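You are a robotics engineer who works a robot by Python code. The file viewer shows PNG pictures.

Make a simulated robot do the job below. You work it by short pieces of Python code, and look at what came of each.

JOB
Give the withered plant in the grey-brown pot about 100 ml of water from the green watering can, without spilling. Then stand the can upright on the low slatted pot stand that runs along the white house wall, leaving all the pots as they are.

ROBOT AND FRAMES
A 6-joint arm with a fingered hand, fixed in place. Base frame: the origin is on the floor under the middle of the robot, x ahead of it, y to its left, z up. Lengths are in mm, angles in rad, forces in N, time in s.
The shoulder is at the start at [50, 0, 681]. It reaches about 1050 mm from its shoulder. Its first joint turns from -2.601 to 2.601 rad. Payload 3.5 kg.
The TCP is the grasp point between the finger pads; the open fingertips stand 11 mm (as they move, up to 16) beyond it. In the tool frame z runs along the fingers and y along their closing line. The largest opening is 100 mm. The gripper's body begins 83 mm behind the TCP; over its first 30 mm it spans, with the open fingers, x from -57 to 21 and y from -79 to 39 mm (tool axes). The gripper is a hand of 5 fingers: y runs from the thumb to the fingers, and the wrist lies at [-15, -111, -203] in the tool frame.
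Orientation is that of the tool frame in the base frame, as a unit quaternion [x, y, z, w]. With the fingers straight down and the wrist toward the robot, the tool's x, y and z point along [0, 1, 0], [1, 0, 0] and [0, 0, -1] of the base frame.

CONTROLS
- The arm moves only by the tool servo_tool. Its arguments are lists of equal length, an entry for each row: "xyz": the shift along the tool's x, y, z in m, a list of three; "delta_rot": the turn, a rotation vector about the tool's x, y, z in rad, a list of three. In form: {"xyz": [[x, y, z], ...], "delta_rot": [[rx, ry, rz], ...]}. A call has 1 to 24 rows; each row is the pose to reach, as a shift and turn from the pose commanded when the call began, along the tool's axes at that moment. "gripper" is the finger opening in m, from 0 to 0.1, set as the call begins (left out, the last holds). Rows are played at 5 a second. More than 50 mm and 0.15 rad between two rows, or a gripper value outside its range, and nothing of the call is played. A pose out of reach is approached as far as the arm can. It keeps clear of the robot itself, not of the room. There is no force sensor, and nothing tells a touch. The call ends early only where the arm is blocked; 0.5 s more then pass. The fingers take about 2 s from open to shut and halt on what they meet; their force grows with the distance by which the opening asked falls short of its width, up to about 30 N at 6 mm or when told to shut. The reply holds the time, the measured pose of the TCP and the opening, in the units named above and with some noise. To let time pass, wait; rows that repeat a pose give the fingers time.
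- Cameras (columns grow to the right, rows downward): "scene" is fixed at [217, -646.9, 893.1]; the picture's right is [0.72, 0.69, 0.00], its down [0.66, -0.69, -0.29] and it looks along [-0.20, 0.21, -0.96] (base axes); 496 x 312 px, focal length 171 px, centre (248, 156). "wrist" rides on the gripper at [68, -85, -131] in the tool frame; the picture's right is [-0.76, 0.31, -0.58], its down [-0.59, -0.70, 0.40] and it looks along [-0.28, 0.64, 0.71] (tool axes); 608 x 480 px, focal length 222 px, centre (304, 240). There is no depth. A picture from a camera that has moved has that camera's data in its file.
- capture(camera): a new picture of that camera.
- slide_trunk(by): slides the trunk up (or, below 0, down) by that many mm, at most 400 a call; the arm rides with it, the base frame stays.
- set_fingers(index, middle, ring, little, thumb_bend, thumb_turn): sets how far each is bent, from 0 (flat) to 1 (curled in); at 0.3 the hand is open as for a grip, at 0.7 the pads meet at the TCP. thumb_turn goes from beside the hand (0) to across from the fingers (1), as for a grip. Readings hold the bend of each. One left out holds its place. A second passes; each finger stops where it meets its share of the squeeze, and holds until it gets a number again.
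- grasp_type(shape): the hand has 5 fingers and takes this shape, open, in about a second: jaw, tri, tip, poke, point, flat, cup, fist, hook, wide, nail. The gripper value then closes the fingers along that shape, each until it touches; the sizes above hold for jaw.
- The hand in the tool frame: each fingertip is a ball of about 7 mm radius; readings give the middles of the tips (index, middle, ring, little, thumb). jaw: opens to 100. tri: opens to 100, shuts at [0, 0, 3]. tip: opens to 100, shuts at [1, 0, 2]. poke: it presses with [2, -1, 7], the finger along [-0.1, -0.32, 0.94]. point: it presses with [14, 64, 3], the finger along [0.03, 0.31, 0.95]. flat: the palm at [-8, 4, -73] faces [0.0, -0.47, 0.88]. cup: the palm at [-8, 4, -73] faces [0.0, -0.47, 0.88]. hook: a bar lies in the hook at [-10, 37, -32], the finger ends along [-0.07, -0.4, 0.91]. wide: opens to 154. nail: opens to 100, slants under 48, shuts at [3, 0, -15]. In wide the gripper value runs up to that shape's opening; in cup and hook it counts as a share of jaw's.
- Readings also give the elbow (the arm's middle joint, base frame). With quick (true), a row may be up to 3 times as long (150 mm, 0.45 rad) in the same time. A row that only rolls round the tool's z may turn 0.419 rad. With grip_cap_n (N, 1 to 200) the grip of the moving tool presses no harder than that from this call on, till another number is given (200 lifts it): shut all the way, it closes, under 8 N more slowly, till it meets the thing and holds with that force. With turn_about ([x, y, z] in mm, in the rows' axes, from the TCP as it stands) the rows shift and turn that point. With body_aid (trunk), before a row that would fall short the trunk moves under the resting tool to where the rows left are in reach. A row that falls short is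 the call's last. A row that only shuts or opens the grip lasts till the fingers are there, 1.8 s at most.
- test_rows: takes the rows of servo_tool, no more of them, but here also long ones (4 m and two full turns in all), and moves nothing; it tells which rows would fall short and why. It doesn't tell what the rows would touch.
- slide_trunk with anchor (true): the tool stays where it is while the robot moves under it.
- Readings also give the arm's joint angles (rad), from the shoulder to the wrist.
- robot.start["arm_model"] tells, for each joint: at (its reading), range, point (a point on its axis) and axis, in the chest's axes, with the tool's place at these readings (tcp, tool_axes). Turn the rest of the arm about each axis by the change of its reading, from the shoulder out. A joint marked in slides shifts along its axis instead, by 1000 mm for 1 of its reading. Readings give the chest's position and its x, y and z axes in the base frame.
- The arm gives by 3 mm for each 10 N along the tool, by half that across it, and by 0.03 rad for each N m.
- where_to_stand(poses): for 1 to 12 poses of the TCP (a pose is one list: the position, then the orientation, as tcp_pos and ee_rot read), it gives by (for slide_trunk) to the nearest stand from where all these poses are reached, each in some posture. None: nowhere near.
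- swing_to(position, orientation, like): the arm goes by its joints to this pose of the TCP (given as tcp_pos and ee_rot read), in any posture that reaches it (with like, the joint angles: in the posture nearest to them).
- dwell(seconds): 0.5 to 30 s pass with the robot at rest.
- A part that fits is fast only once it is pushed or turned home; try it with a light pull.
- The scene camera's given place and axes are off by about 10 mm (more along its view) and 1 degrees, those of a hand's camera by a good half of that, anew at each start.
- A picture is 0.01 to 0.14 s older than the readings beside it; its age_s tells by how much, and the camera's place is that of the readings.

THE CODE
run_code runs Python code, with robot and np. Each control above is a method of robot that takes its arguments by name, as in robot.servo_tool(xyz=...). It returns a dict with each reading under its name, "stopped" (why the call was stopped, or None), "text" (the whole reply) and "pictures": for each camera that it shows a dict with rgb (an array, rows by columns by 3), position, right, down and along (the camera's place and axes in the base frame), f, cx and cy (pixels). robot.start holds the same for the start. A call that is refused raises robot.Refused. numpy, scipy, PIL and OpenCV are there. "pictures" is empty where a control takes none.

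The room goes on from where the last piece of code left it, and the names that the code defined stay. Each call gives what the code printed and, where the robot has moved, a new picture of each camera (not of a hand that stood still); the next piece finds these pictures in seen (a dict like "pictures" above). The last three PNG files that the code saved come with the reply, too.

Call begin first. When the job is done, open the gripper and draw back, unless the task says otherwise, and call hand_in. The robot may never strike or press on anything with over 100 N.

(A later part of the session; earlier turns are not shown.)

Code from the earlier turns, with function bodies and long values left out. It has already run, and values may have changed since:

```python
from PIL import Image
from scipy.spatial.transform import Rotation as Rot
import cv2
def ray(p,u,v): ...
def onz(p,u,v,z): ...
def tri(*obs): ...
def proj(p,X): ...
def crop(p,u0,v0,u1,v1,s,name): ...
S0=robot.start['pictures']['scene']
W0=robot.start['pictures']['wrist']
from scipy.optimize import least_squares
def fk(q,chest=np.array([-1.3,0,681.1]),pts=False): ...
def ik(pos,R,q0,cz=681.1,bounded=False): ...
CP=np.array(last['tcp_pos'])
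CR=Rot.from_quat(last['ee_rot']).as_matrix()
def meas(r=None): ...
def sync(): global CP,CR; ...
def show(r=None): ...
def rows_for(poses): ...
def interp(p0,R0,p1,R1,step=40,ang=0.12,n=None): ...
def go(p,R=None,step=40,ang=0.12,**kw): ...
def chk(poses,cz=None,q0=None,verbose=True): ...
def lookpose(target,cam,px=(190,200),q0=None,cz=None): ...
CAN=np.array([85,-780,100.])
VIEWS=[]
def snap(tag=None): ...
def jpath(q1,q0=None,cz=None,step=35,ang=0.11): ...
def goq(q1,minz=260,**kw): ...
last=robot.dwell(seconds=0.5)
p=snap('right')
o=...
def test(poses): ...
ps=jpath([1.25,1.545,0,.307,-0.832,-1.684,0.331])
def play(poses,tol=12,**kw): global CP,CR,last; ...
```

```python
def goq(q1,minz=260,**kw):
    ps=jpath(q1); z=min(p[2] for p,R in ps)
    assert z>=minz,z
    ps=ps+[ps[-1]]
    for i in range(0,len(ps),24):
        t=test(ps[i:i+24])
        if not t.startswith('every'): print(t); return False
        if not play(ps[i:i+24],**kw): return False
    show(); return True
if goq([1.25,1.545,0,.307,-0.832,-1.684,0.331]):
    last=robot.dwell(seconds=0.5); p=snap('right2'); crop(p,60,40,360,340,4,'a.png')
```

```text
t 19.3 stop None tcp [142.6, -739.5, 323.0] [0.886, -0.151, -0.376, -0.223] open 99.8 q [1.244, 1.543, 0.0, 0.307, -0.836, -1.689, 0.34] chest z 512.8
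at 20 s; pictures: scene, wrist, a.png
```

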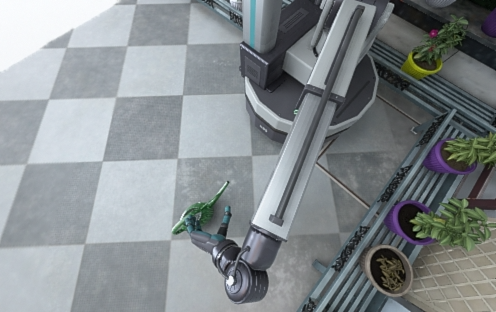

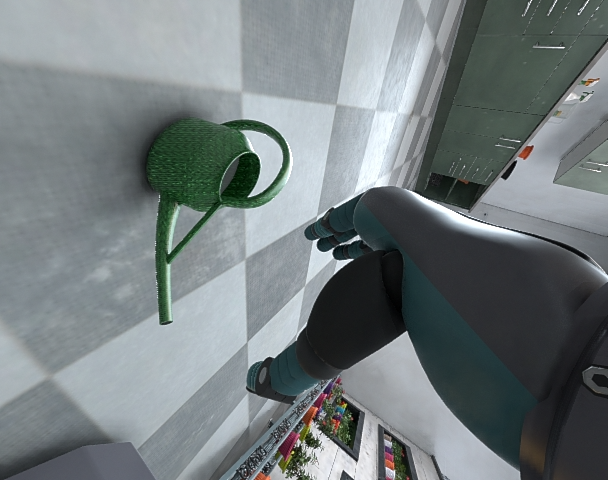

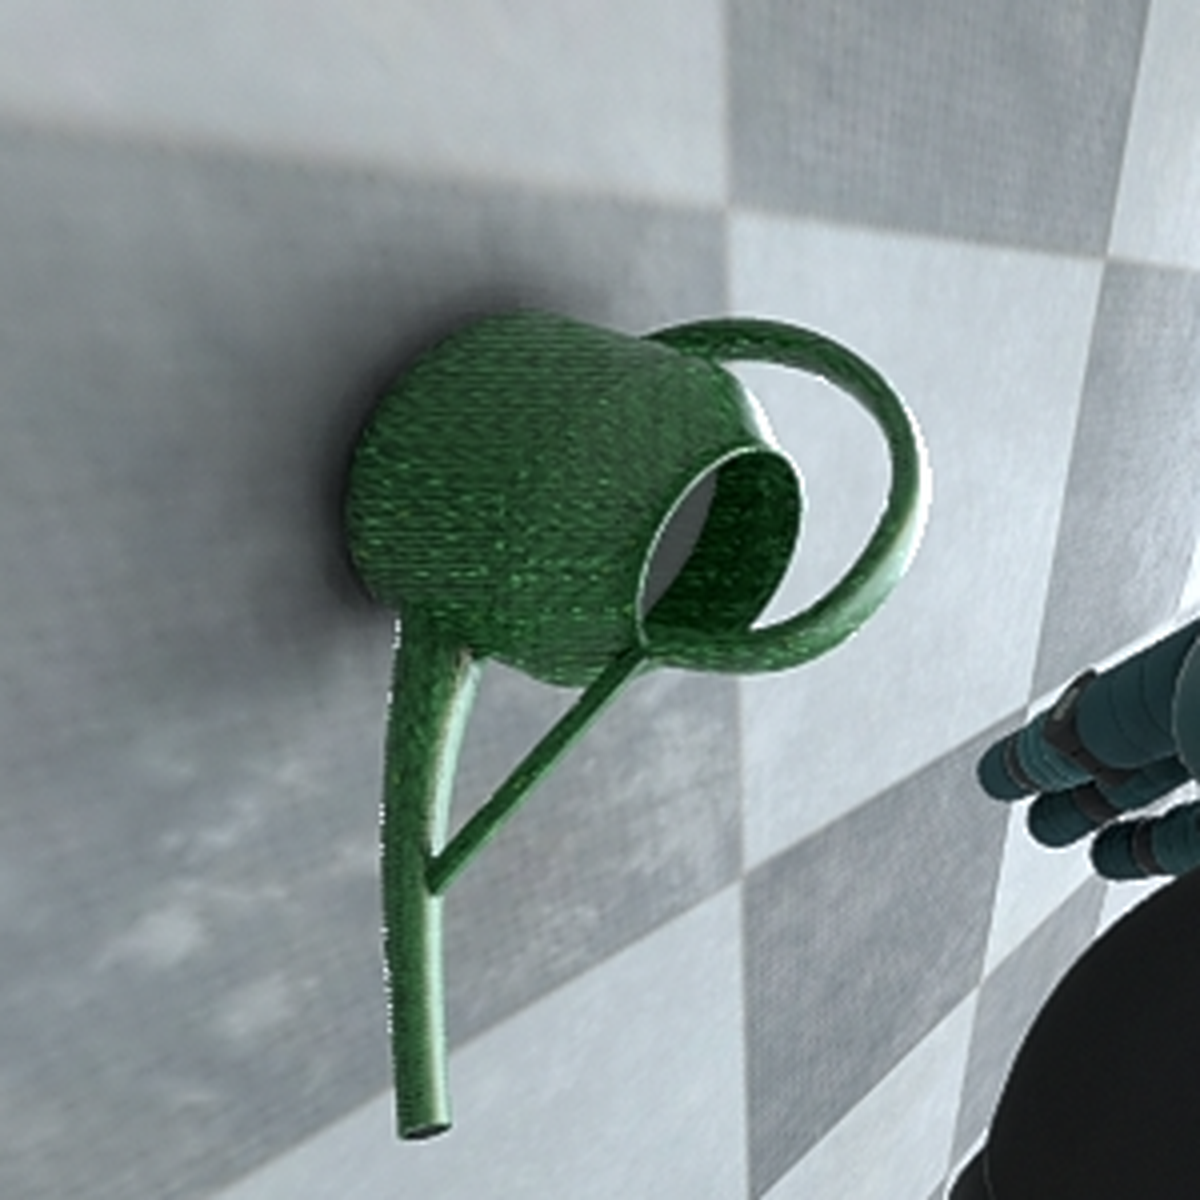

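```python
for cam in [(380,-670,190),(360,-700,220),(380,-660,150)]:
  o=lookpose(CAN,cam,px=(200,190)); print(cam)
  for x in o: print(x[1],x[3],x[1]+x[2]@[0,60,10],x[1]+x[2]@[0,-65,10])
```

```text
(380, -670, 190)
[ 218.878 -696.86   238.253] [ 1.029  1.278  0.     0.315 -1.411 -1.747  0.548] [ 189.489 -749.862  243.458] [ 231.383 -633.09   228.153]
[ 213.937 -674.845  227.543] [ 1.024  1.269  0.     0.298 -1.379 -1.789  0.82 ] [ 180.011 -723.227  241.972] [ 232.348 -616.15   204.286]
[ 211.661 -655.726  211.636] [ 1.018  1.256  0.     0.284 -1.335 -1.822  1.102] [ 172.879 -697.172  233.504] [ 236.56  -605.421  177.366]
[ 212.205 -640.806  191.614] [ 1.009  1.237  0.     0.273 -1.282 -1.843  1.391] [ 168.58  -673.472  218.628] [ 243.733 -601.634  149.228]
[ 215.533 -631.101  168.844] [ 1.     1.215  0.     0.267 -1.223 -1.849  1.687] [ 167.407 -653.743  198.359] [ 253.377 -605.048  121.789]
[ 221.418 -627.272  144.875] [ 0.991  1.191  0.     0.266 -1.164 -1.838  1.983] [ 169.439 -639.328  174.079] [ 264.835 -615.429   96.92 ]
[ 229.459 -629.582  121.343] [ 0.983  1.168  0.     0.27  -1.111 -1.813  2.276] [ 174.539 -631.21   147.442] [ 277.326 -632.07    76.314]
[ 239.107 -637.872   99.85 ] [ 0.976  1.148  0.     0.28  -1.069 -1.776  2.563] [ 182.359 -629.943  120.263] [ 290.    -653.837   61.378]
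[ 249.706 -651.578   81.861] [ 0.971  1.132  0.     0.293 -1.041 -1.73   2.842] [ 192.365 -635.613   94.394] [ 301.992 -679.247   53.127]
(360, -700, 220)
[ 190.926 -696.094  240.214] [ 1.083  1.322  0.     0.308 -1.274 -1.776  0.755] [ 152.841 -742.91   247.818] [ 215.151 -637.43   222.99 ]
[ 191.477 -675.92   225.501] [ 1.075  1.311  0.     0.293 -1.233 -1.811  1.034] [ 148.208 -715.965  240.472] [ 222.796 -625.364  197.426]
[ 195.009 -659.861  206.701] [ 1.065  1.294  0.     0.281 -1.182 -1.835  1.322] [ 146.917 -691.158  226.892] [ 233.092 -620.333  170.477]
[ 201.28  -649.012  185.097] [ 1.054  1.274  0.     0.274 -1.124 -1.845  1.616] [ 149.057 -670.181  208.003] [ 245.337 -622.68   143.981]
[ 209.863 -644.112  162.161] [ 1.043  1.252  0.     0.271 -1.064 -1.838  1.912] [ 154.482 -654.462  185.091] [ 258.697 -632.245  119.741]
[ 220.173 -645.494  139.455] [ 1.032  1.23   0.     0.275 -1.009 -1.817  2.206] [ 162.822 -645.072  159.719] [ 272.261 -648.376   99.41 ]
[ 231.508 -653.064  118.527] [ 1.022  1.21   0.     0.283 -0.964 -1.782  2.494] [ 173.509 -642.653  133.616] [ 285.105 -669.974   84.375]
[ 243.094 -666.308  100.803] [ 1.015  1.193  0.     0.295 -0.932 -1.738  2.774] [ 185.814 -647.367  108.56 ] [ 296.354 -695.568   75.658]
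(380, -660, 150)
[ 223.582 -680.753  214.13 ] [ 1.006  1.214  0.     0.316 -1.509 -1.79   0.691] [ 195.429 -732.693  228.609] [ 234.369 -618.841  194.751]
[ 217.506 -660.365  201.046] [ 1.001  1.202  0.     0.3   -1.47  -1.828  0.968] [ 185.497 -706.52   224.394] [ 233.211 -605.206  168.86 ]
[ 213.717 -643.527  182.993] [ 0.995  1.185  0.     0.288 -1.42  -1.855  1.256] [ 177.36  -681.838  213.167] [ 235.134 -598.122  140.512]
[ 212.472 -631.387  161.203] [ 0.988  1.164  0.     0.279 -1.363 -1.868  1.55 ] [ 171.572 -660.33   195.692] [ 240.007 -598.07   111.636]
[ 213.855 -624.771  137.159] [ 0.982  1.141  0.     0.276 -1.303 -1.866  1.847] [ 168.529 -643.461  173.162] [ 247.498 -605.055   84.202]
[ 217.774 -624.13   112.501] [ 0.976  1.117  0.     0.278 -1.247 -1.847  2.143] [ 168.437 -632.38   147.111] [ 257.097 -618.6     60.079]
[ 223.961 -629.509   88.91 ] [ 0.971  1.094  0.     0.285 -1.199 -1.815  2.434] [ 171.303 -627.844  119.314] [ 268.149 -637.782   40.91 ]
[ 231.993 -640.54    67.992] [ 0.968  1.076  0.     0.297 -1.165 -1.772  2.716] [ 176.932 -630.16    91.666] [ 279.901 -661.294   28.002]
[ 241.325 -656.472   51.173] [ 0.966  1.062  0.     0.312 -1.145 -1.723  2.99 ] [ 184.939 -639.172   66.051] [ 291.552 -687.533   22.235]
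at 20 s; pictures: none, as the robot has not moved
```

```python
if goq([1.018,1.30,0,0.284,-1.335,-1.822,1.102],minz=220) and goq([0.995,1.185,0,0.288,-1.42,-1.855,1.256],minz=170):
    last=robot.dwell(seconds=0.5); p=snap('profile'); crop(p,60,40,360,340,4,'a.png')
```

```text
t 21.7 stop None tcp [220.8, -663.3, 240.3] [0.793, -0.372, -0.477, 0.074] open 99.8 q [1.011, 1.299, 0.0, 0.283, -1.34, -1.831, 1.108] chest z 512.8
t 22.5 stop None tcp [215.5, -642.2, 181.8] [0.767, -0.384, -0.498, 0.13] open 99.9 q [0.991, 1.182, 0.0, 0.288, -1.422, -1.857, 1.26] chest z 512.8
at 23 s; pictures: scene, wrist, a.png
```

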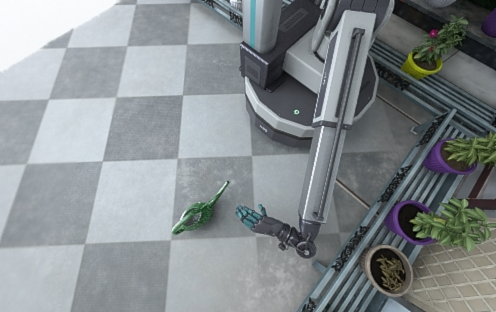

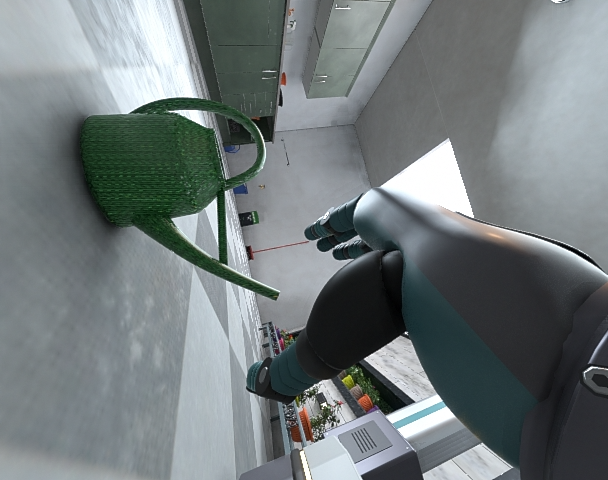

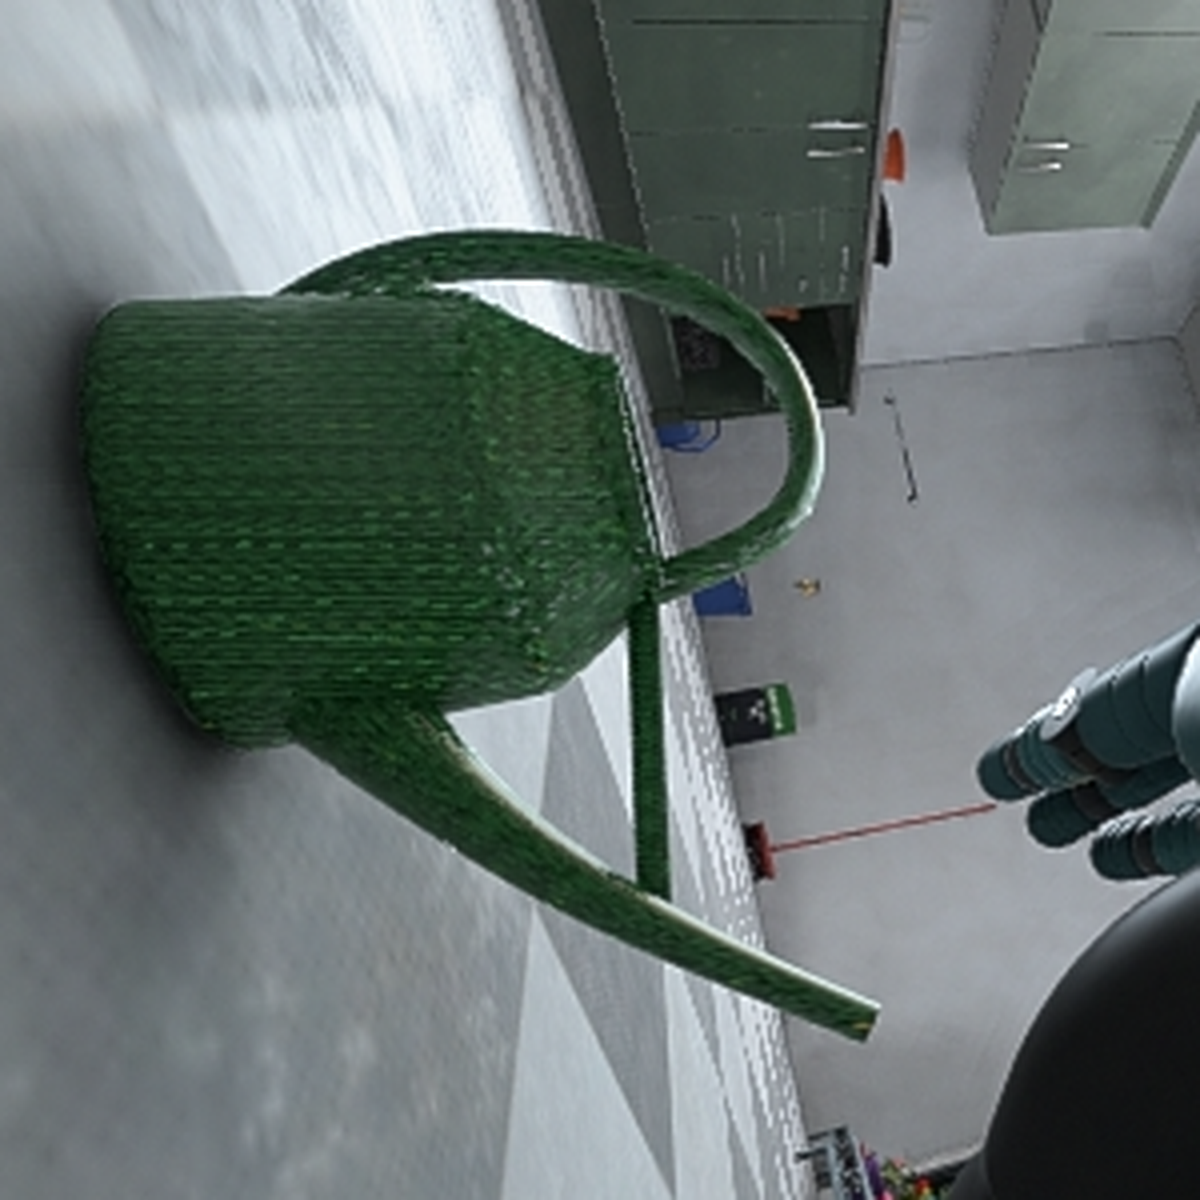

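```python
goq([1.1,1.55,0,0.2,-0.7,-1.5,0.6],minz=170)
last=robot.slide_trunk(by=200);sync();show()
POT=np.array([700,-470,230.])
for cam,t in [((450,-450,560),POT),((560,-560,600),(700,-560,200)),((420,-680,520),(700,-600,200)),((400,-560,330),(700,-560,200))]:
  o=lookpose(t,cam,px=(220,170)); print(cam)
  for x in o: print(round(x[0],2),x[1],x[3],x[1]+x[2]@[-15,-111,-203])
```

```text
421.871] [ 0.945  1.333  0.     0.042  0.649 -1.159  1.254] [ 346.901 -411.027  584.511]
1.66 [ 503.332 -546.791  430.396] [ 0.957  1.469  0.     0.158  0.346 -1.006 -0.895] [ 415.74  -518.261  643.16 ]
1.7 [ 526.006 -360.929  436.309] [ 0.911  1.341  0.     0.034  0.696 -1.127  1.523] [ 356.421 -394.8    590.74 ]
1.84 [ 522.719 -552.966  445.457] [ 0.931  1.486  0.     0.159  0.357 -0.967 -1.132] [ 430.294 -509.875  653.678]
1.89 [ 546.193 -360.547  451.579] [ 0.876  1.357  0.     0.03   0.732 -1.087  1.8  ] [ 368.883 -382.059  599.408]
2.04 [ 542.906 -552.584  460.727] [ 0.903  1.499  0.     0.155  0.379 -0.93  -1.375] [ 442.756 -497.135  662.347]
2.09 [ 565.58  -366.722  466.641] [ 0.843  1.379  0.     0.031  0.754 -1.04   2.083] [ 383.437 -373.673  609.926]
2.25 [ 562.517 -545.672  475.165] [ 0.875  1.509  0.     0.148  0.412 -0.899 -1.628] [ 452.276 -480.907  668.575]
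2.3 [ 582.846 -379.032  480.467] [ 0.815  1.404  0.     0.036  0.759 -0.992  2.371] [ 399.092 -370.214  621.576]
2.46 [ 580.215 -532.7    487.787] [ 0.849  1.513  0.     0.138  0.455 -0.874 -1.89 ] [ 458.205 -462.298  671.939]
2.51 [ 596.814 -396.639  492.116] [ 0.796  1.43   0.     0.047  0.745 -0.947  2.663] [ 414.781 -371.918  633.565]
2.68 [ 594.796 -514.553  497.733] [ 0.825  1.512  0.     0.125  0.506 -0.859 -2.163] [ 460.14  -442.576  672.21 ]
2.73 [ 606.533 -418.343  500.794] [ 0.785  1.455  0.     0.06   0.716 -0.908  2.958] [ 429.434 -378.668  645.075]
2.89 [ 605.264 -492.467  504.325] [ 0.805  1.506  0.     0.109 -2.579  0.853  0.696] [ 457.948 -423.085  669.368]
3.11 [ 610.907 -467.947  507.114] [ 0.79   1.494  0.     0.093 -2.522  0.86   0.407] [ 451.779 -405.154  663.608]
(560, -560, 600)
0.91 [ 515.31  -549.101  436.006] [ 0.959  1.503  0.     0.256  0.168 -1.476  0.428] [ 472.121 -601.063  657.794]
0.92 [ 521.071 -524.534  438.023] [ 0.954  1.498  0.     0.237  0.214 -1.494  0.685] [ 464.143 -583.138  655.001]
0.97 [ 515.746 -574.412  436.159] [ 0.958  1.511  0.     0.275  0.13  -1.449  0.178] [ 484.206 -616.191  662.023]
1.0 [ 532.638 -502.383  442.071] [ 0.941  1.494  0.     0.22   0.265 -1.499  0.949] [ 460.817 -563.635  653.837]
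1.08 [ 522.351 -598.74   438.471] [ 0.95   1.519  0.     0.293  0.1   -1.413 -0.066] [ 499.574 -627.488  667.402]
1.12 [ 549.221 -484.159  447.875] [ 0.922  1.493  0.     0.205  0.316 -1.49   1.22 ] [ 462.367 -543.885  654.38 ]
1.24 [ 534.674 -620.428  442.783] [ 0.937  1.528  0.     0.309  0.08  -1.372 -0.305] [ 517.179 -634.187  673.564]
1.29 [ 569.692 -471.103  455.04 ] [ 0.898  1.495  0.     0.194  0.365 -1.468  1.495] [ 468.69  -525.233  656.593]
1.43 [ 551.875 -637.998  448.804] [ 0.919  1.537  0.     0.321  0.071 -1.329 -0.542] [ 535.821 -635.83   680.088]
1.48 [ 592.654 -464.106  463.077] [ 0.87   1.5    0.     0.188  0.407 -1.433  1.775] [ 479.353 -508.951  660.325]
1.69 [ 616.544 -463.643  471.438] [ 0.842  1.508  0.     0.187  0.438 -1.389  2.056] [ 493.631 -496.147  665.322]
1.9 [ 639.732 -469.747  479.554] [ 0.815  1.517  0.     0.192  0.454 -1.338  2.337] [ 510.551 -487.695  671.244]
2.13 [ 660.639 -482.002  486.871] [ 0.791  1.527  0.     0.202  0.456 -1.286  2.618] [ 528.958 -484.17   677.687]
2.36 [ 677.84  -499.572  492.892] [ 0.774  1.538  0.     0.216  0.442 -1.237  2.898] [ 547.6   -485.813  684.211]
2.52 [ 663.292 -635.841  487.8  ] [ 0.807  1.566  0.     0.318  0.182 -1.147 -1.759] [ 602.412 -576.115  703.395]
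2.76 [ 679.876 -617.617  493.604] [ 0.789  1.567  0.     0.305  0.229 -1.133 -2.018] [ 603.962 -556.365  703.938]
2.99 [ 691.443 -595.466  497.653] [ 0.774  1.565  0.     0.289  0.279 -1.13  -2.284] [ 600.635 -536.862  702.774]
(420, -680, 520)
1.32 [ 436.877 -632.22   357.389] [ 1.217  1.348  0.     0.316  0.595 -1.472  0.098] [ 318.565 -728.065  532.235]
1.35 [ 440.754 -608.96   366.597] [ 1.218  1.341  0.     0.297  0.631 -1.504  0.347] [ 311.563 -709.586  530.728]
1.42 [ 449.392 -588.777  379.201] [ 1.213  1.337  0.     0.278  0.676 -1.526  0.603] [ 308.265 -690.144  532.702]
1.52 [ 462.203 -573.046  394.342] [ 1.203  1.339  0.     0.259  0.727 -1.536  0.866] [ 308.895 -671.064  538.024]
1.65 [ 478.312 -562.84   410.99 ] [ 1.188  1.346  0.     0.243  0.782 -1.533  1.136] [ 313.411 -653.646  546.33 ]
1.81 [ 496.623 -558.854  428.009] [ 1.169  1.357  0.     0.231  0.835 -1.516  1.412] [ 321.505 -639.077  557.054]
1.98 [ 515.888 -561.359  444.239] [ 1.148  1.373  0.     0.223  0.882 -1.485  1.69 ] [ 332.625 -628.35   569.466]
2.16 [ 534.793 -570.185  458.575] [ 1.127  1.391  0.     0.221  0.92  -1.444  1.971] [ 346.013 -622.196  582.719]
2.35 [ 552.051 -584.73   470.039] [ 1.107  1.411  0.     0.224  0.944 -1.394  2.252] [ 360.758 -621.035  595.911]
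2.55 [ 566.485 -604.003  477.85 ] [ 1.091  1.431  0.     0.232  0.953 -1.342  2.532] [ 375.853 -624.945  608.142]
2.71 [ 571.84  -719.442  453.676] [ 1.082  1.474  0.     0.318 -2.346  1.165  0.768] [ 423.558 -700.764  630.929]
2.75 [ 577.112 -626.691  481.477] [ 1.078  1.448  0.     0.245  0.946 -1.291  2.811] [ 390.271 -633.66   618.579]
2.91 [ 580.478 -699.259  466.28 ] [ 1.073  1.475  0.     0.3   -2.296  1.18   0.497] [ 420.26  -681.322  632.903]
3.12 [ 584.355 -675.999  475.488] [ 1.07   1.47   0.     0.28  -2.252  1.207  0.223] [ 413.258 -662.843  631.397]
(400, -560, 330)
1.62 [ 490.813 -580.714  187.403] [ 1.18   1.046  0.     0.294  1.152 -0.99  -0.758] [ 304.533 -619.44   319.899]
1.62 [ 489.965 -555.49   185.445] [ 1.18   1.021  0.     0.288  1.16  -1.031 -0.524] [ 299.056 -605.191  307.26 ]
1.65 [ 494.228 -604.527  195.284] [ 1.177  1.071  0.     0.297  1.159 -0.949 -0.998] [ 311.29  -629.637  335.491]
1.66 [ 491.741 -530.572  189.545] [ 1.175  1.     0.     0.277  1.18  -1.07  -0.292] [ 295.232 -587.863  298.435]
1.71 [ 499.977 -625.305  208.551] [ 1.17   1.095  0.     0.296  1.179 -0.91  -1.245] [ 318.866 -635.09   352.974]
1.72 [ 496.021 -507.661  199.422] [ 1.166  0.981  0.     0.264  1.213 -1.105 -0.061] [ 293.322 -568.636  294.026]
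1.8 [ 507.669 -641.633  226.301] [ 1.16   1.119  0.     0.291 -1.929  0.876  1.641] [ 326.745 -635.424  371.156]
1.81 [ 502.514 -488.316  214.404] [ 1.152  0.968  0.     0.249  1.257 -1.133  0.172] [ 293.455 -548.82   294.333]
1.91 [ 516.779 -652.398  247.324] [ 1.147  1.139  0.     0.282 -1.882  0.848  1.375] [ 334.389 -630.619  388.798]
1.92 [ 510.775 -473.856  233.47 ] [ 1.136  0.961  0.     0.233  1.309 -1.153  0.408] [ 295.623 -529.767  299.336]
2.04 [ 526.686 -656.866  270.187] [ 1.132  1.155  0.     0.27  -1.825  0.829  1.099] [ 341.279 -621.001  404.697]
2.06 [ 520.243 -465.267  255.319] [ 1.117  0.961  0.     0.216  1.367 -1.163  0.648] [ 299.677 -512.773  308.693]
2.19 [ 536.715 -654.733  293.332] [ 1.116  1.166  0.     0.256 -1.762  0.821  0.814] [ 346.945 -607.227  417.771]
2.2 [ 530.273 -463.134  278.464] [ 1.097  0.968  0.     0.201  1.429 -1.162  0.895] [ 305.343 -498.999  321.767]
2.35 [ 546.184 -646.144  315.181] [ 1.099  1.17   0.     0.24  -1.696  0.826  0.522] [ 350.999 -590.233  427.128]
2.36 [ 540.18  -467.602  301.327] [ 1.078  0.983  0.     0.188  1.488 -1.149  1.147] [ 312.232 -489.381  337.666]
2.51 [ 554.445 -631.684  334.247] [ 1.083  1.168  0.     0.223 -1.634  0.842  0.227] [ 353.167 -571.18   432.131]
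2.53 [ 549.29  -478.367  322.35 ] [ 1.062  1.005  0.     0.178  1.542 -1.124  1.406] [ 319.877 -484.576  355.308]
2.69 [ 560.937 -612.339  349.229] [ 1.068  1.159  0.     0.207 -1.581  0.87  -0.067] [ 353.3   -551.364  432.438]
2.7 [ 556.982 -494.695  340.1  ] [ 1.05   1.032  0.     0.172  1.585 -1.09   1.67 ] [ 327.756 -484.91   373.49 ]
2.86 [ 565.218 -589.428  359.106] [ 1.055  1.142  0.     0.193 -1.542  0.908 -0.358] [ 351.39  -532.137  428.029]
2.88 [ 562.731 -515.473  353.367] [ 1.044  1.062  0.     0.17   1.614 -1.047  1.94 ] [ 335.332 -490.363  390.973]
3.04 [ 566.994 -564.51   363.206] [ 1.046  1.12   0.     0.181 -1.519  0.953 -0.644] [ 347.566 -514.809  419.204]
3.06 [ 566.146 -539.286  361.248] [ 1.042  1.092  0.     0.174  1.627 -1.     2.216] [ 342.089 -500.56   406.565]
at 28 s; pictures: scene, wrist
```

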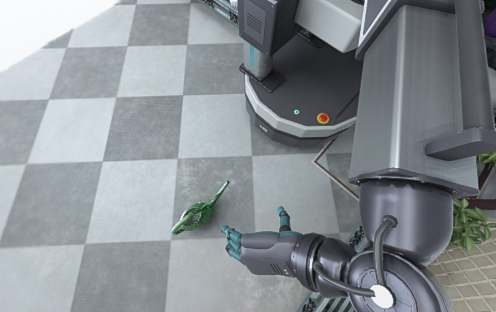

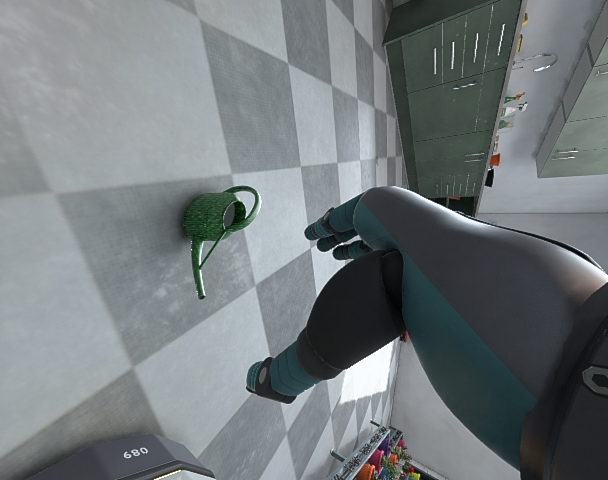

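```python
snap('high')
if goq([1.217,1.348,0,0.316,0.595,-1.472,0.098],minz=340):
    last=robot.dwell(seconds=0.5); p=snap('stand1'); crop(p,0,0,608,480,2,'a.png')
if goq([0.959,1.503,0,0.256,0.168,-1.476,0.428],minz=340):
    last=robot.dwell(seconds=0.5); p=snap('stand2'); crop(p,0,0,608,480,2,'b.png')
```

```text
t 31.2 stop None tcp [435.5, -633.6, 357.0] [0.864, 0.155, 0.23, -0.42] open 99.9 q [1.216, 1.347, 0.0, 0.316, 0.592, -1.473, 0.103] chest z 708.0
t 33.4 stop None tcp [516.2, -549.9, 435.5] [0.931, 0.105, 0.049, -0.345] open 99.9 q [0.958, 1.503, 0.0, 0.257, 0.169, -1.478, 0.431] chest z 708.0
at 34 s; pictures: scene, wrist, a.png, b.png
```

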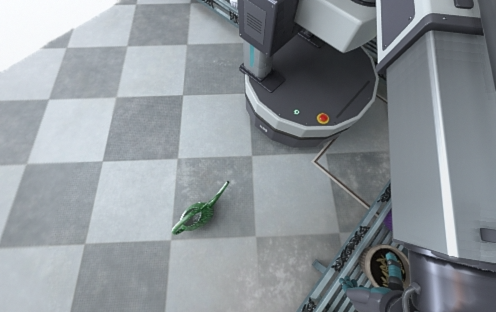

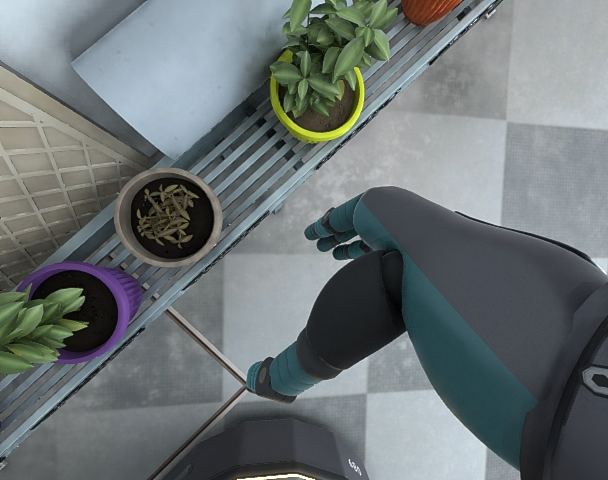

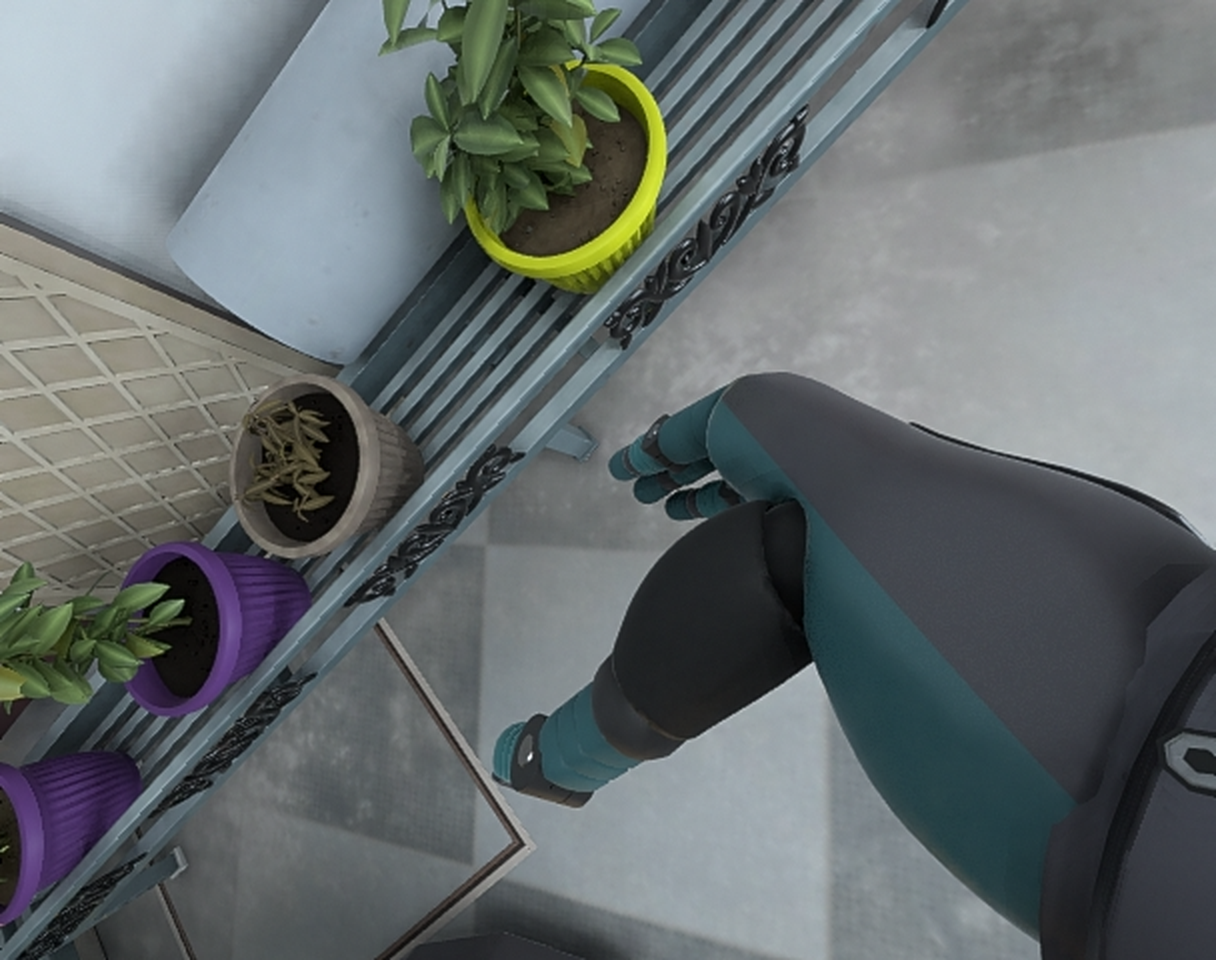

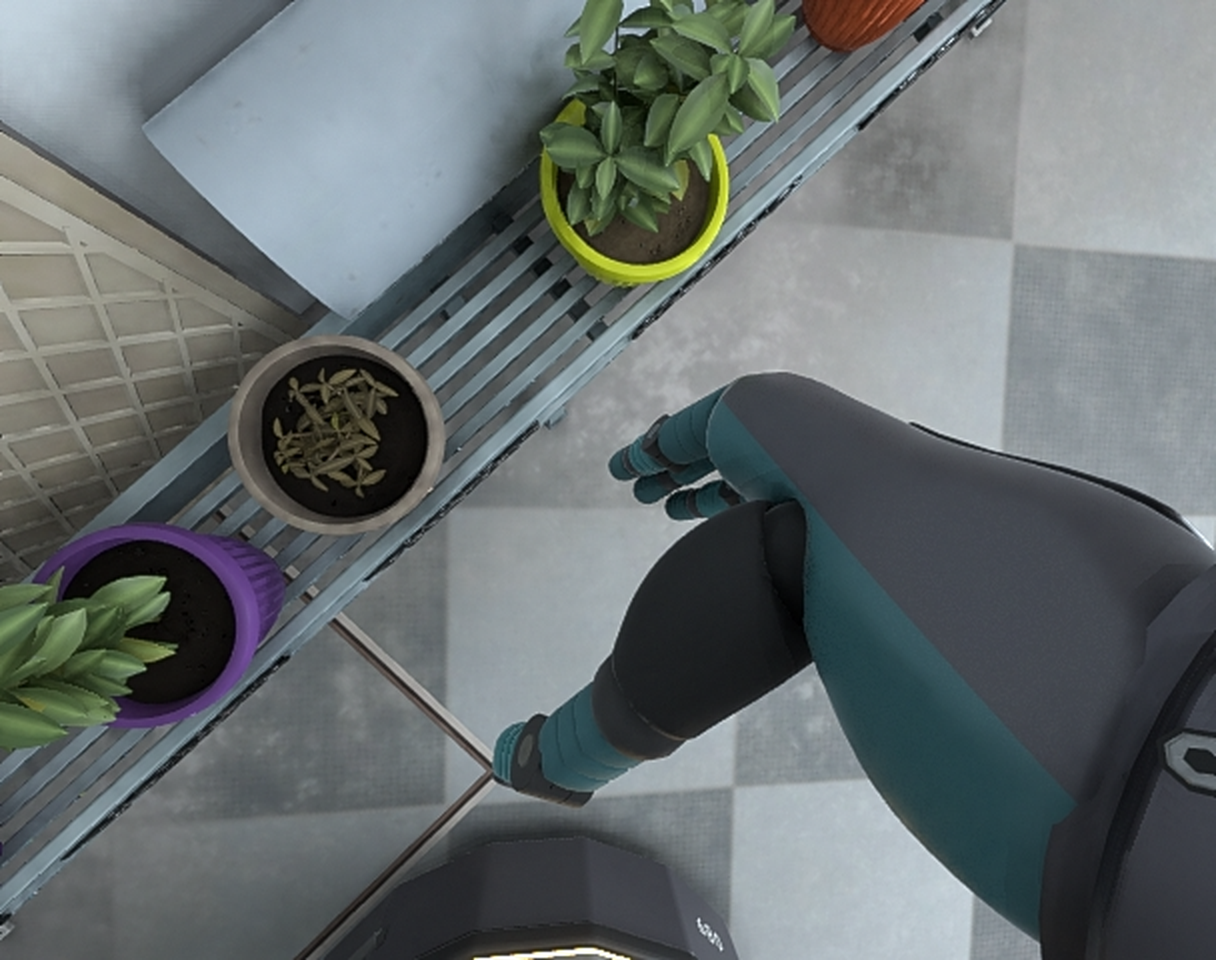

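```python
V={v['tag']:v for v in VIEWS}
A=onz(V['left'],60+775/4,40+525/4,0); B=onz(V['left'],60+292/4,40+1057/4,0)
print(A,B,np.linalg.norm(A-B))
print(onz(W0,420/3,803/3,0),onz(W0,834/3,748/3,0),onz(W0,508/3,1380/3,0))
def grid(g,i,j):
    c,s=np.cos(g[2]),np.sin(g[2]); return np.array([g[0]+g[3]*(i*c-j*s),g[1]+g[3]*(i*s+j*c),0])
g=np.array([A[0],A[1],np.arctan2(*(A-B)[1::-1]),np.linalg.norm(A-B)])
# hand mask (fixed part of the wrist picture)
HM=np.zeros((480,608),np.uint8);cv2.fillPoly(HM,[np.array([(290,225),(360,172),(420,180),(608,250),(608,480),(480,480),(400,380),(340,400),(290,420),(232,400),(235,350),(290,320),(310,270)])],1)
def corners(p,g,wrist=True,win=7):
    gray=cv2.GaussianBlur(cv2.cvtColor(p['rgb'],cv2.COLOR_RGB2GRAY).astype(np.float32),(0,0),1.0);H,W=gray.shape;out=[]
    for i in range(-4,5):
        for j in range(-4,6):
            X=grid(g,i,j)
            if X[0]>560 or np.linalg.norm(X[:2])<330 or (X-p['position'])@p['along']<100 or np.linalg.norm(X-p['position'])>1500: continue
            u=proj(p,X)
            if not(12<u[0]<W-12 and 12<u[1]<H-12): continue
            if wrist and HM[int(u[1]),int(u[0])]: continue
            c=cv2.cornerSubPix(gray,u.astype(np.float32).reshape(1,1,2),(win,win),(-1,-1),(3,50,0.01)).ravel()
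            if 1e-3<np.linalg.norm(c-u)<7: out.append((i,j,c,u))
    return out
ims=[]
for v in VIEWS:
    cs=corners(v,g); im=v['rgb'].copy()
    for i,j,c,u in cs:
        cv2.circle(im,tuple(np.int32(np.round(c))),5,(255,0,0),1); cv2.circle(im,tuple(np.int32(np.round(u))),1,(0,0,255),-1)
    ims.append(im); print(v['tag'],len(cs))
while len(ims)%3: ims.append(ims[0]*0)
Image.fromarray(np.vstack([np.hstack(ims[k:k+3]) for k in range(0,len(ims),3)])).save('a.png')
```

```text
[ 313.8   -720.019    0.   ] [   38.906 -1000.17      0.   ] 392.49448001485575
[  33.935 -427.238    0.   ] [ 316.595 -708.635    0.   ] [-244.454 -711.284   -0.   ]
start 2
can1 0
can1b 0
top 1
left 3
right 1
right2 4
profile 4
high 9
stand1 0
stand2 1
at 34 s; pictures: a.png
```

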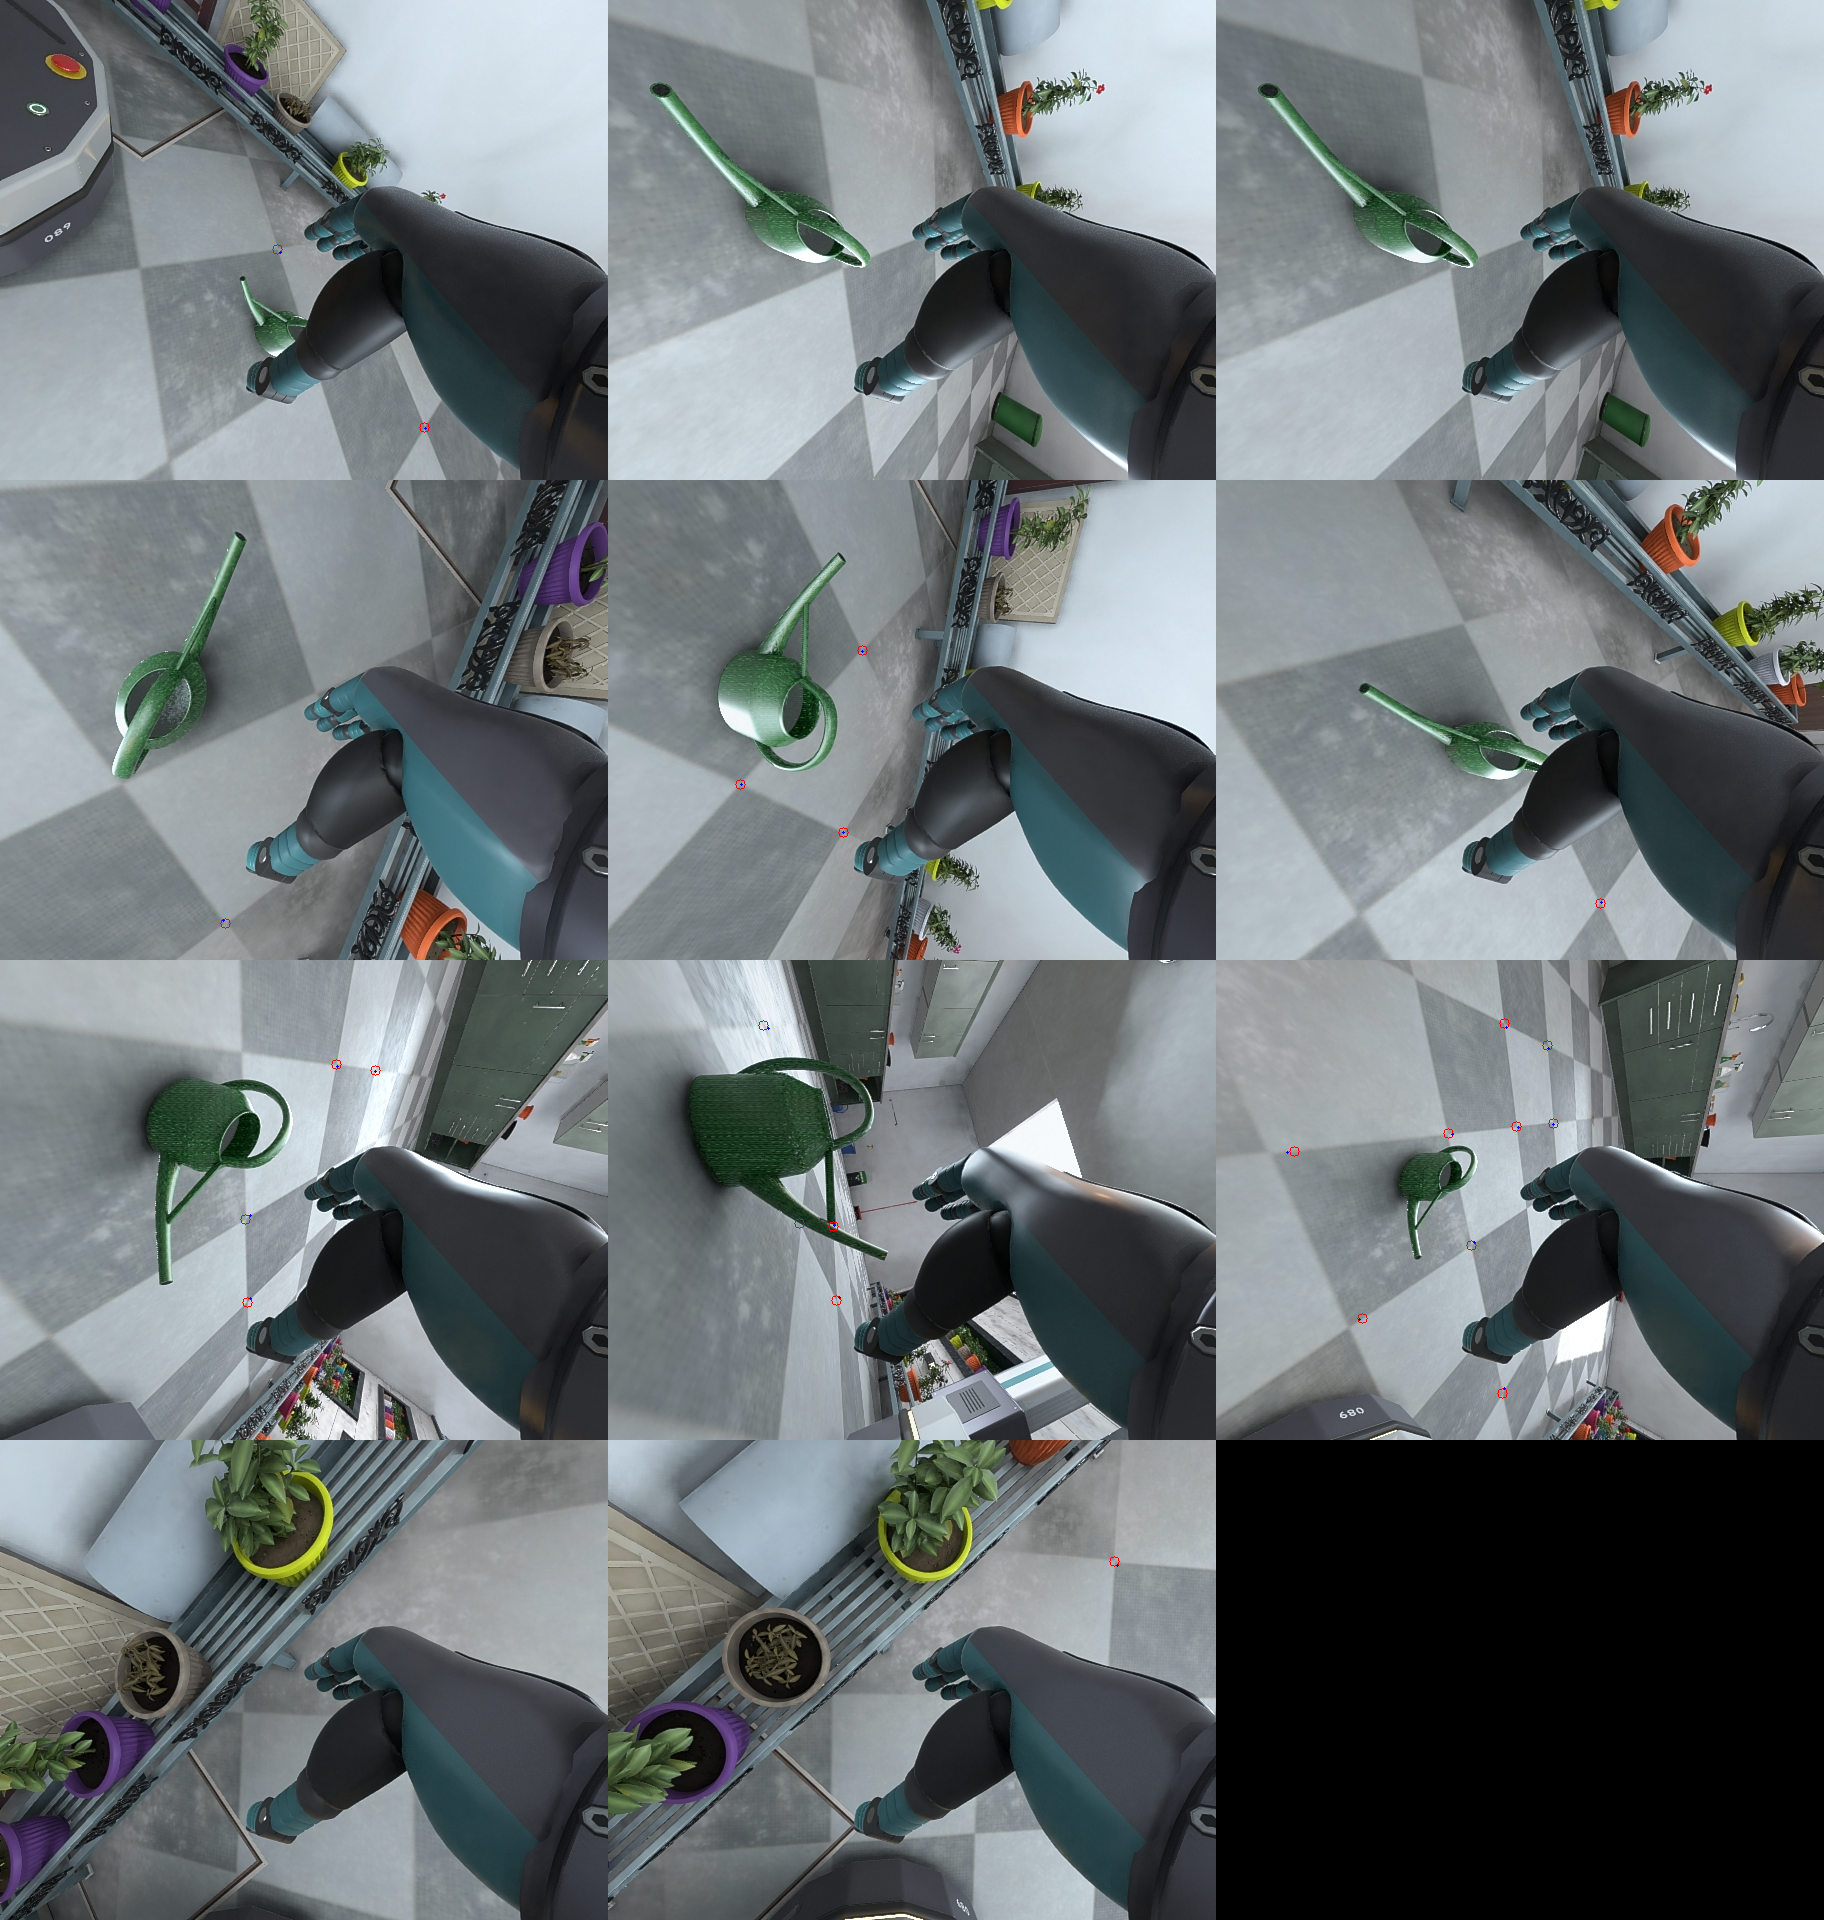

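```python
def corr(p,c):
    # c: rotvec(3) and shift(3) in camera axes, focal factor
    M=np.array([p['right'],p['down'],p['along']],float).T
    U,_,Vt=np.linalg.svd(M);M=U@Vt
    M2=M@Rot.from_rotvec(c[:3]).as_matrix()
    return dict(p,position=np.array(p['position'])+M@c[3:6],right=M2[:,0],down=M2[:,1],along=M2[:,2],f=p['f']*(1+c[6]))
def corners2(p,g,wrist=True,rad=30):
    rgb=p['rgb'].astype(np.float32);gray=rgb.mean(2);H,W=gray.shape;out=[]
    bad=((rgb[...,1]-rgb[...,2])>8)|(gray<75)|(gray>240)
    if wrist: bad|=HM>0
    bad=cv2.dilate(bad.astype(np.uint8),np.ones((5,5)))
    c,s=np.cos(g[2]),np.sin(g[2]);e1=np.array([c,s,0]);e2=np.array([-s,c,0])
    n=40+rad; a=np.arange(-n,n+1.)
    for i in range(-4,5):
        for j in range(-4,6):
            X=grid(g,i,j); D=X-p['position']
            if X[0]>500 or np.linalg.norm(X[:2])<330 or D@p['along']<100 or -D[2]/np.linalg.norm(D)<0.33: continue
            P=X+a[None,:,None]*e1+a[:,None,None]*e2
            u=proj(p,P).astype(np.float32)-0.5
            if u.min()<0 or u[...,0].max()>W-1 or u[...,1].max()>H-1: continue
            if cv2.remap(bad,u[...,0],u[...,1],0)[rad-5:-rad+5,rad-5:-rad+5].any(): continue
            pa=cv2.remap(gray,u[...,0],u[...,1],1)
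            t=np.arange(-40,41.);w=np.tanh(t/4)*np.exp(-(t/30)**2)
            T=(w[:,None]*w[None,:]).astype(np.float32)*(1 if (i+j)%2 else -1)
            r=np.abs(cv2.matchTemplate(pa,T,cv2.TM_CCORR));k=np.unravel_index(r.argmax(),r.shape)
            if min(k)==0 or max(k)==2*rad: continue
            dy=0.5*(r[k[0]-1,k[1]]-r[k[0]+1,k[1]])/(r[k[0]-1,k[1]]-2*r[k]+r[k[0]+1,k[1]])
            dx=0.5*(r[k[0],k[1]-1]-r[k[0],k[1]+1])/(r[k[0],k[1]-1]-2*r[k]+r[k[0],k[1]+1])
            out.append((i,j,proj(p,X+(k[1]+dx-rad)*e1+(k[0]+dy-rad)*e2)))
    return out
cw=np.zeros(7);cs_=np.zeros(7);g[3]=397
for it in range(3):
    OB=[(v,corners2(corr(v,cw),g)) for v in VIEWS]
    def res(x):
        r=[]
        for v,cs in OB:
            pv=corr(v,x[:7])
            for i,j,u in cs: r+=list(proj(pv,grid(x[7:11],i,j))-u)
        return np.r_[r,x[3:6]/8,x[6]/0.01]
    s=least_squares(res,np.r_[cw,g],loss='soft_l1',x_scale='jac');cw=s.x[:7];g=s.x[7:11]
    print([len(c) for v,c in OB],cw,g,np.std(s.fun),np.median(abs(s.fun)))
for it in range(3):
    cs=corners2(corr(S0,cs_),g,False)
    s=least_squares(lambda x:np.r_[np.ravel([proj(corr(S0,x),grid(g,i,j))-u for i,j,u in cs]),x[3:6]/20,x[6]/0.005],cs_,loss='soft_l1',x_scale='jac');cs_=s.x
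    print(len(cs),cs_,np.std(s.fun))
for v,cs in OB: print(v['tag'],[np.round(proj(corr(v,cw),grid(g,i,j))-u,1).tolist() for i,j,u in cs])
```

```text
[2, 1, 1, 0, 2, 2, 2, 0, 6, 0, 1] [-0.001  0.    -0.     6.112 -3.882  2.17   0.003] [ 325.977 -712.508    0.796  400.969] 0.2754439039051637 0.2000669887758022
[2, 1, 1, 0, 2, 2, 2, 0, 6, 0, 1] [-0.001  0.    -0.     6.123 -3.887  2.18   0.003] [ 325.977 -712.501    0.796  400.95 ] 0.2745451890288427 0.19779379246338635
[2, 1, 1, 0, 2, 2, 2, 0, 6, 0, 1] [-0.001  0.    -0.     6.122 -3.888  2.181  0.003] [ 325.977 -712.501    0.796  400.951] 0.27454742314415737 0.1977899051635461
9 [ 0.003  0.006  0.01  -5.197 -5.974  6.345  0.   ] 0.12925639640538775
10 [ 0.002  0.006  0.01  -5.569 -6.816  6.074  0.   ] 0.1303571413685683
10 [ 0.002  0.006  0.01  -5.592 -6.806  6.043  0.   ] 0.1304492916780571
start [[0.1, 0.1], [-0.1, 0.2]]
can1 [[0.1, 0.3]]
can1b [[0.1, -0.7]]
top []
left [[0.2, 0.1], [0.3, -0.1]]
right [[-0.3, 0.6], [-0.0, -0.1]]
right2 [[-0.2, 0.2], [0.1, -0.2]]
profile []
high [[-0.2, 0.0], [-0.2, -0.1], [0.1, 0.0], [-0.1, 0.0], [-0.2, -0.0], [0.3, -0.2]]
stand1 []
stand2 [[-0.1, -0.2]]
at 34 s; pictures: none, as the robot has not moved
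```

```python
C={v['tag']:corr(v,cw) for v in VIEWS}; SC=corr(S0,cs_)
def cp(t,x,y): return (C[t],60+x/4,40+y/4)
tip=tri(cp('top',721,67),cp('left',697,149),cp('right',353,674),cp('right2',425,1132),cp('profile',873,1025),(C['can1'],52.5,90),(SC,160+815/12,170+145/12));print('tip',tip)
j1=tri(cp('top',472,595),cp('left',547,622),cp('right',808,882),cp('right2',640,652),cp('profile',645,598));print('strut/rim',j1)
j2=tri(cp('top',620,312),cp('left',553,338),cp('right2',434,888),cp('profile',654,890));print('strut/spout',j2)
d=tip[0]-j1[0];print(np.degrees(np.arctan2(d[1],d[0])))
def plane_view(p,O,e1,e2,a0,a1,b0,b1,s=4,grid_=10):
    a=np.arange(a0,a1,1/s);b=np.arange(b1,b0,-1/s)
    P=O+a[None,:,None]*e1+b[:,None,None]*e2
    u=proj(p,P).astype(np.float32)-0.5
    im=cv2.remap(p['rgb'],u[...,0],u[...,1],cv2.INTER_CUBIC)
    ov=im.copy()
    for x in range(int(np.ceil(a0/grid_)*grid_),int(a1),grid_):
        cv2.line(ov,(int((x-a0)*s),0),(int((x-a0)*s),im.shape[0]),(255,0,0) if x%(5*grid_)==0 else (255,255,0),1)
    for y in range(int(np.ceil(b0/grid_)*grid_),int(b1),grid_):
        cv2.line(ov,(0,int((b1-y)*s)),(im.shape[1],int((b1-y)*s)),(255,0,0) if y%(5*grid_)==0 else (255,255,0),1)
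    im=cv2.addWeighted(im,0.7,ov,0.3,0)
    for x in range(int(np.ceil(a0/grid_/5)*grid_*5),int(a1),grid_*5): cv2.putText(im,str(x),(int((x-a0)*s)+2,14),0,0.5,(255,0,0),1)
    for y in range(int(np.ceil(b0/grid_/5)*grid_*5),int(b1),grid_*5): cv2.putText(im,str(y),(2,int((b1-y)*s)-2),0,0.5,(255,0,0),1)
    return im
ex=np.array([1.,0,0]);ey=np.array([0,1.,0]);ez=np.array([0,0,1.])
Image.fromarray(plane_view(C['top'],np.array([0,0,j1[0][2]]),ex,ey,0,180,-920,-600)).save('a.png')
```

```text
tip (array([  77.831, -624.444,  173.642]), [0.6, 0.3, 0.4, 2.2, 0.7, 0.7, 1.6])
strut/rim (array([  67.86 , -782.557,  129.323]), [0.7, 2.1, 0.3, 0.8, 2.4])
strut/spout (array([  74.433, -680.78 ,  115.029]), [2.5, 1.4, 2.7, 3.9])
86.39142919203141
at 34 s; pictures: a.png
```

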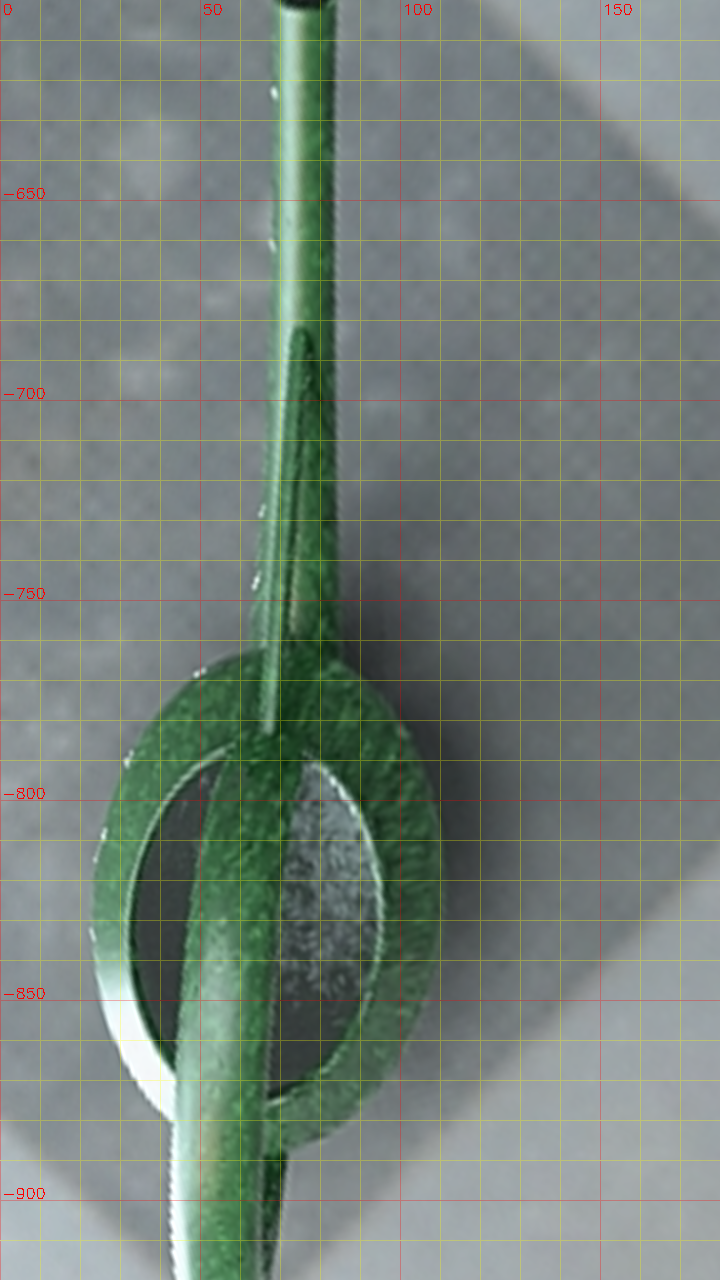

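```python
CO=np.array([64.6,-830.,0]);ang=np.radians(86.3);cu=np.array([np.cos(ang),np.sin(ang),0]);cv_=np.cross(ez,cu)
for t,n in(('profile','a'),('right2','b'),('left','c')):
    Image.fromarray(plane_view(C[t],CO,cu,ez,-130,230,-30,230)).save(n+'.png')
```

```text
at 34 s; pictures: a.png, b.png, c.png
```

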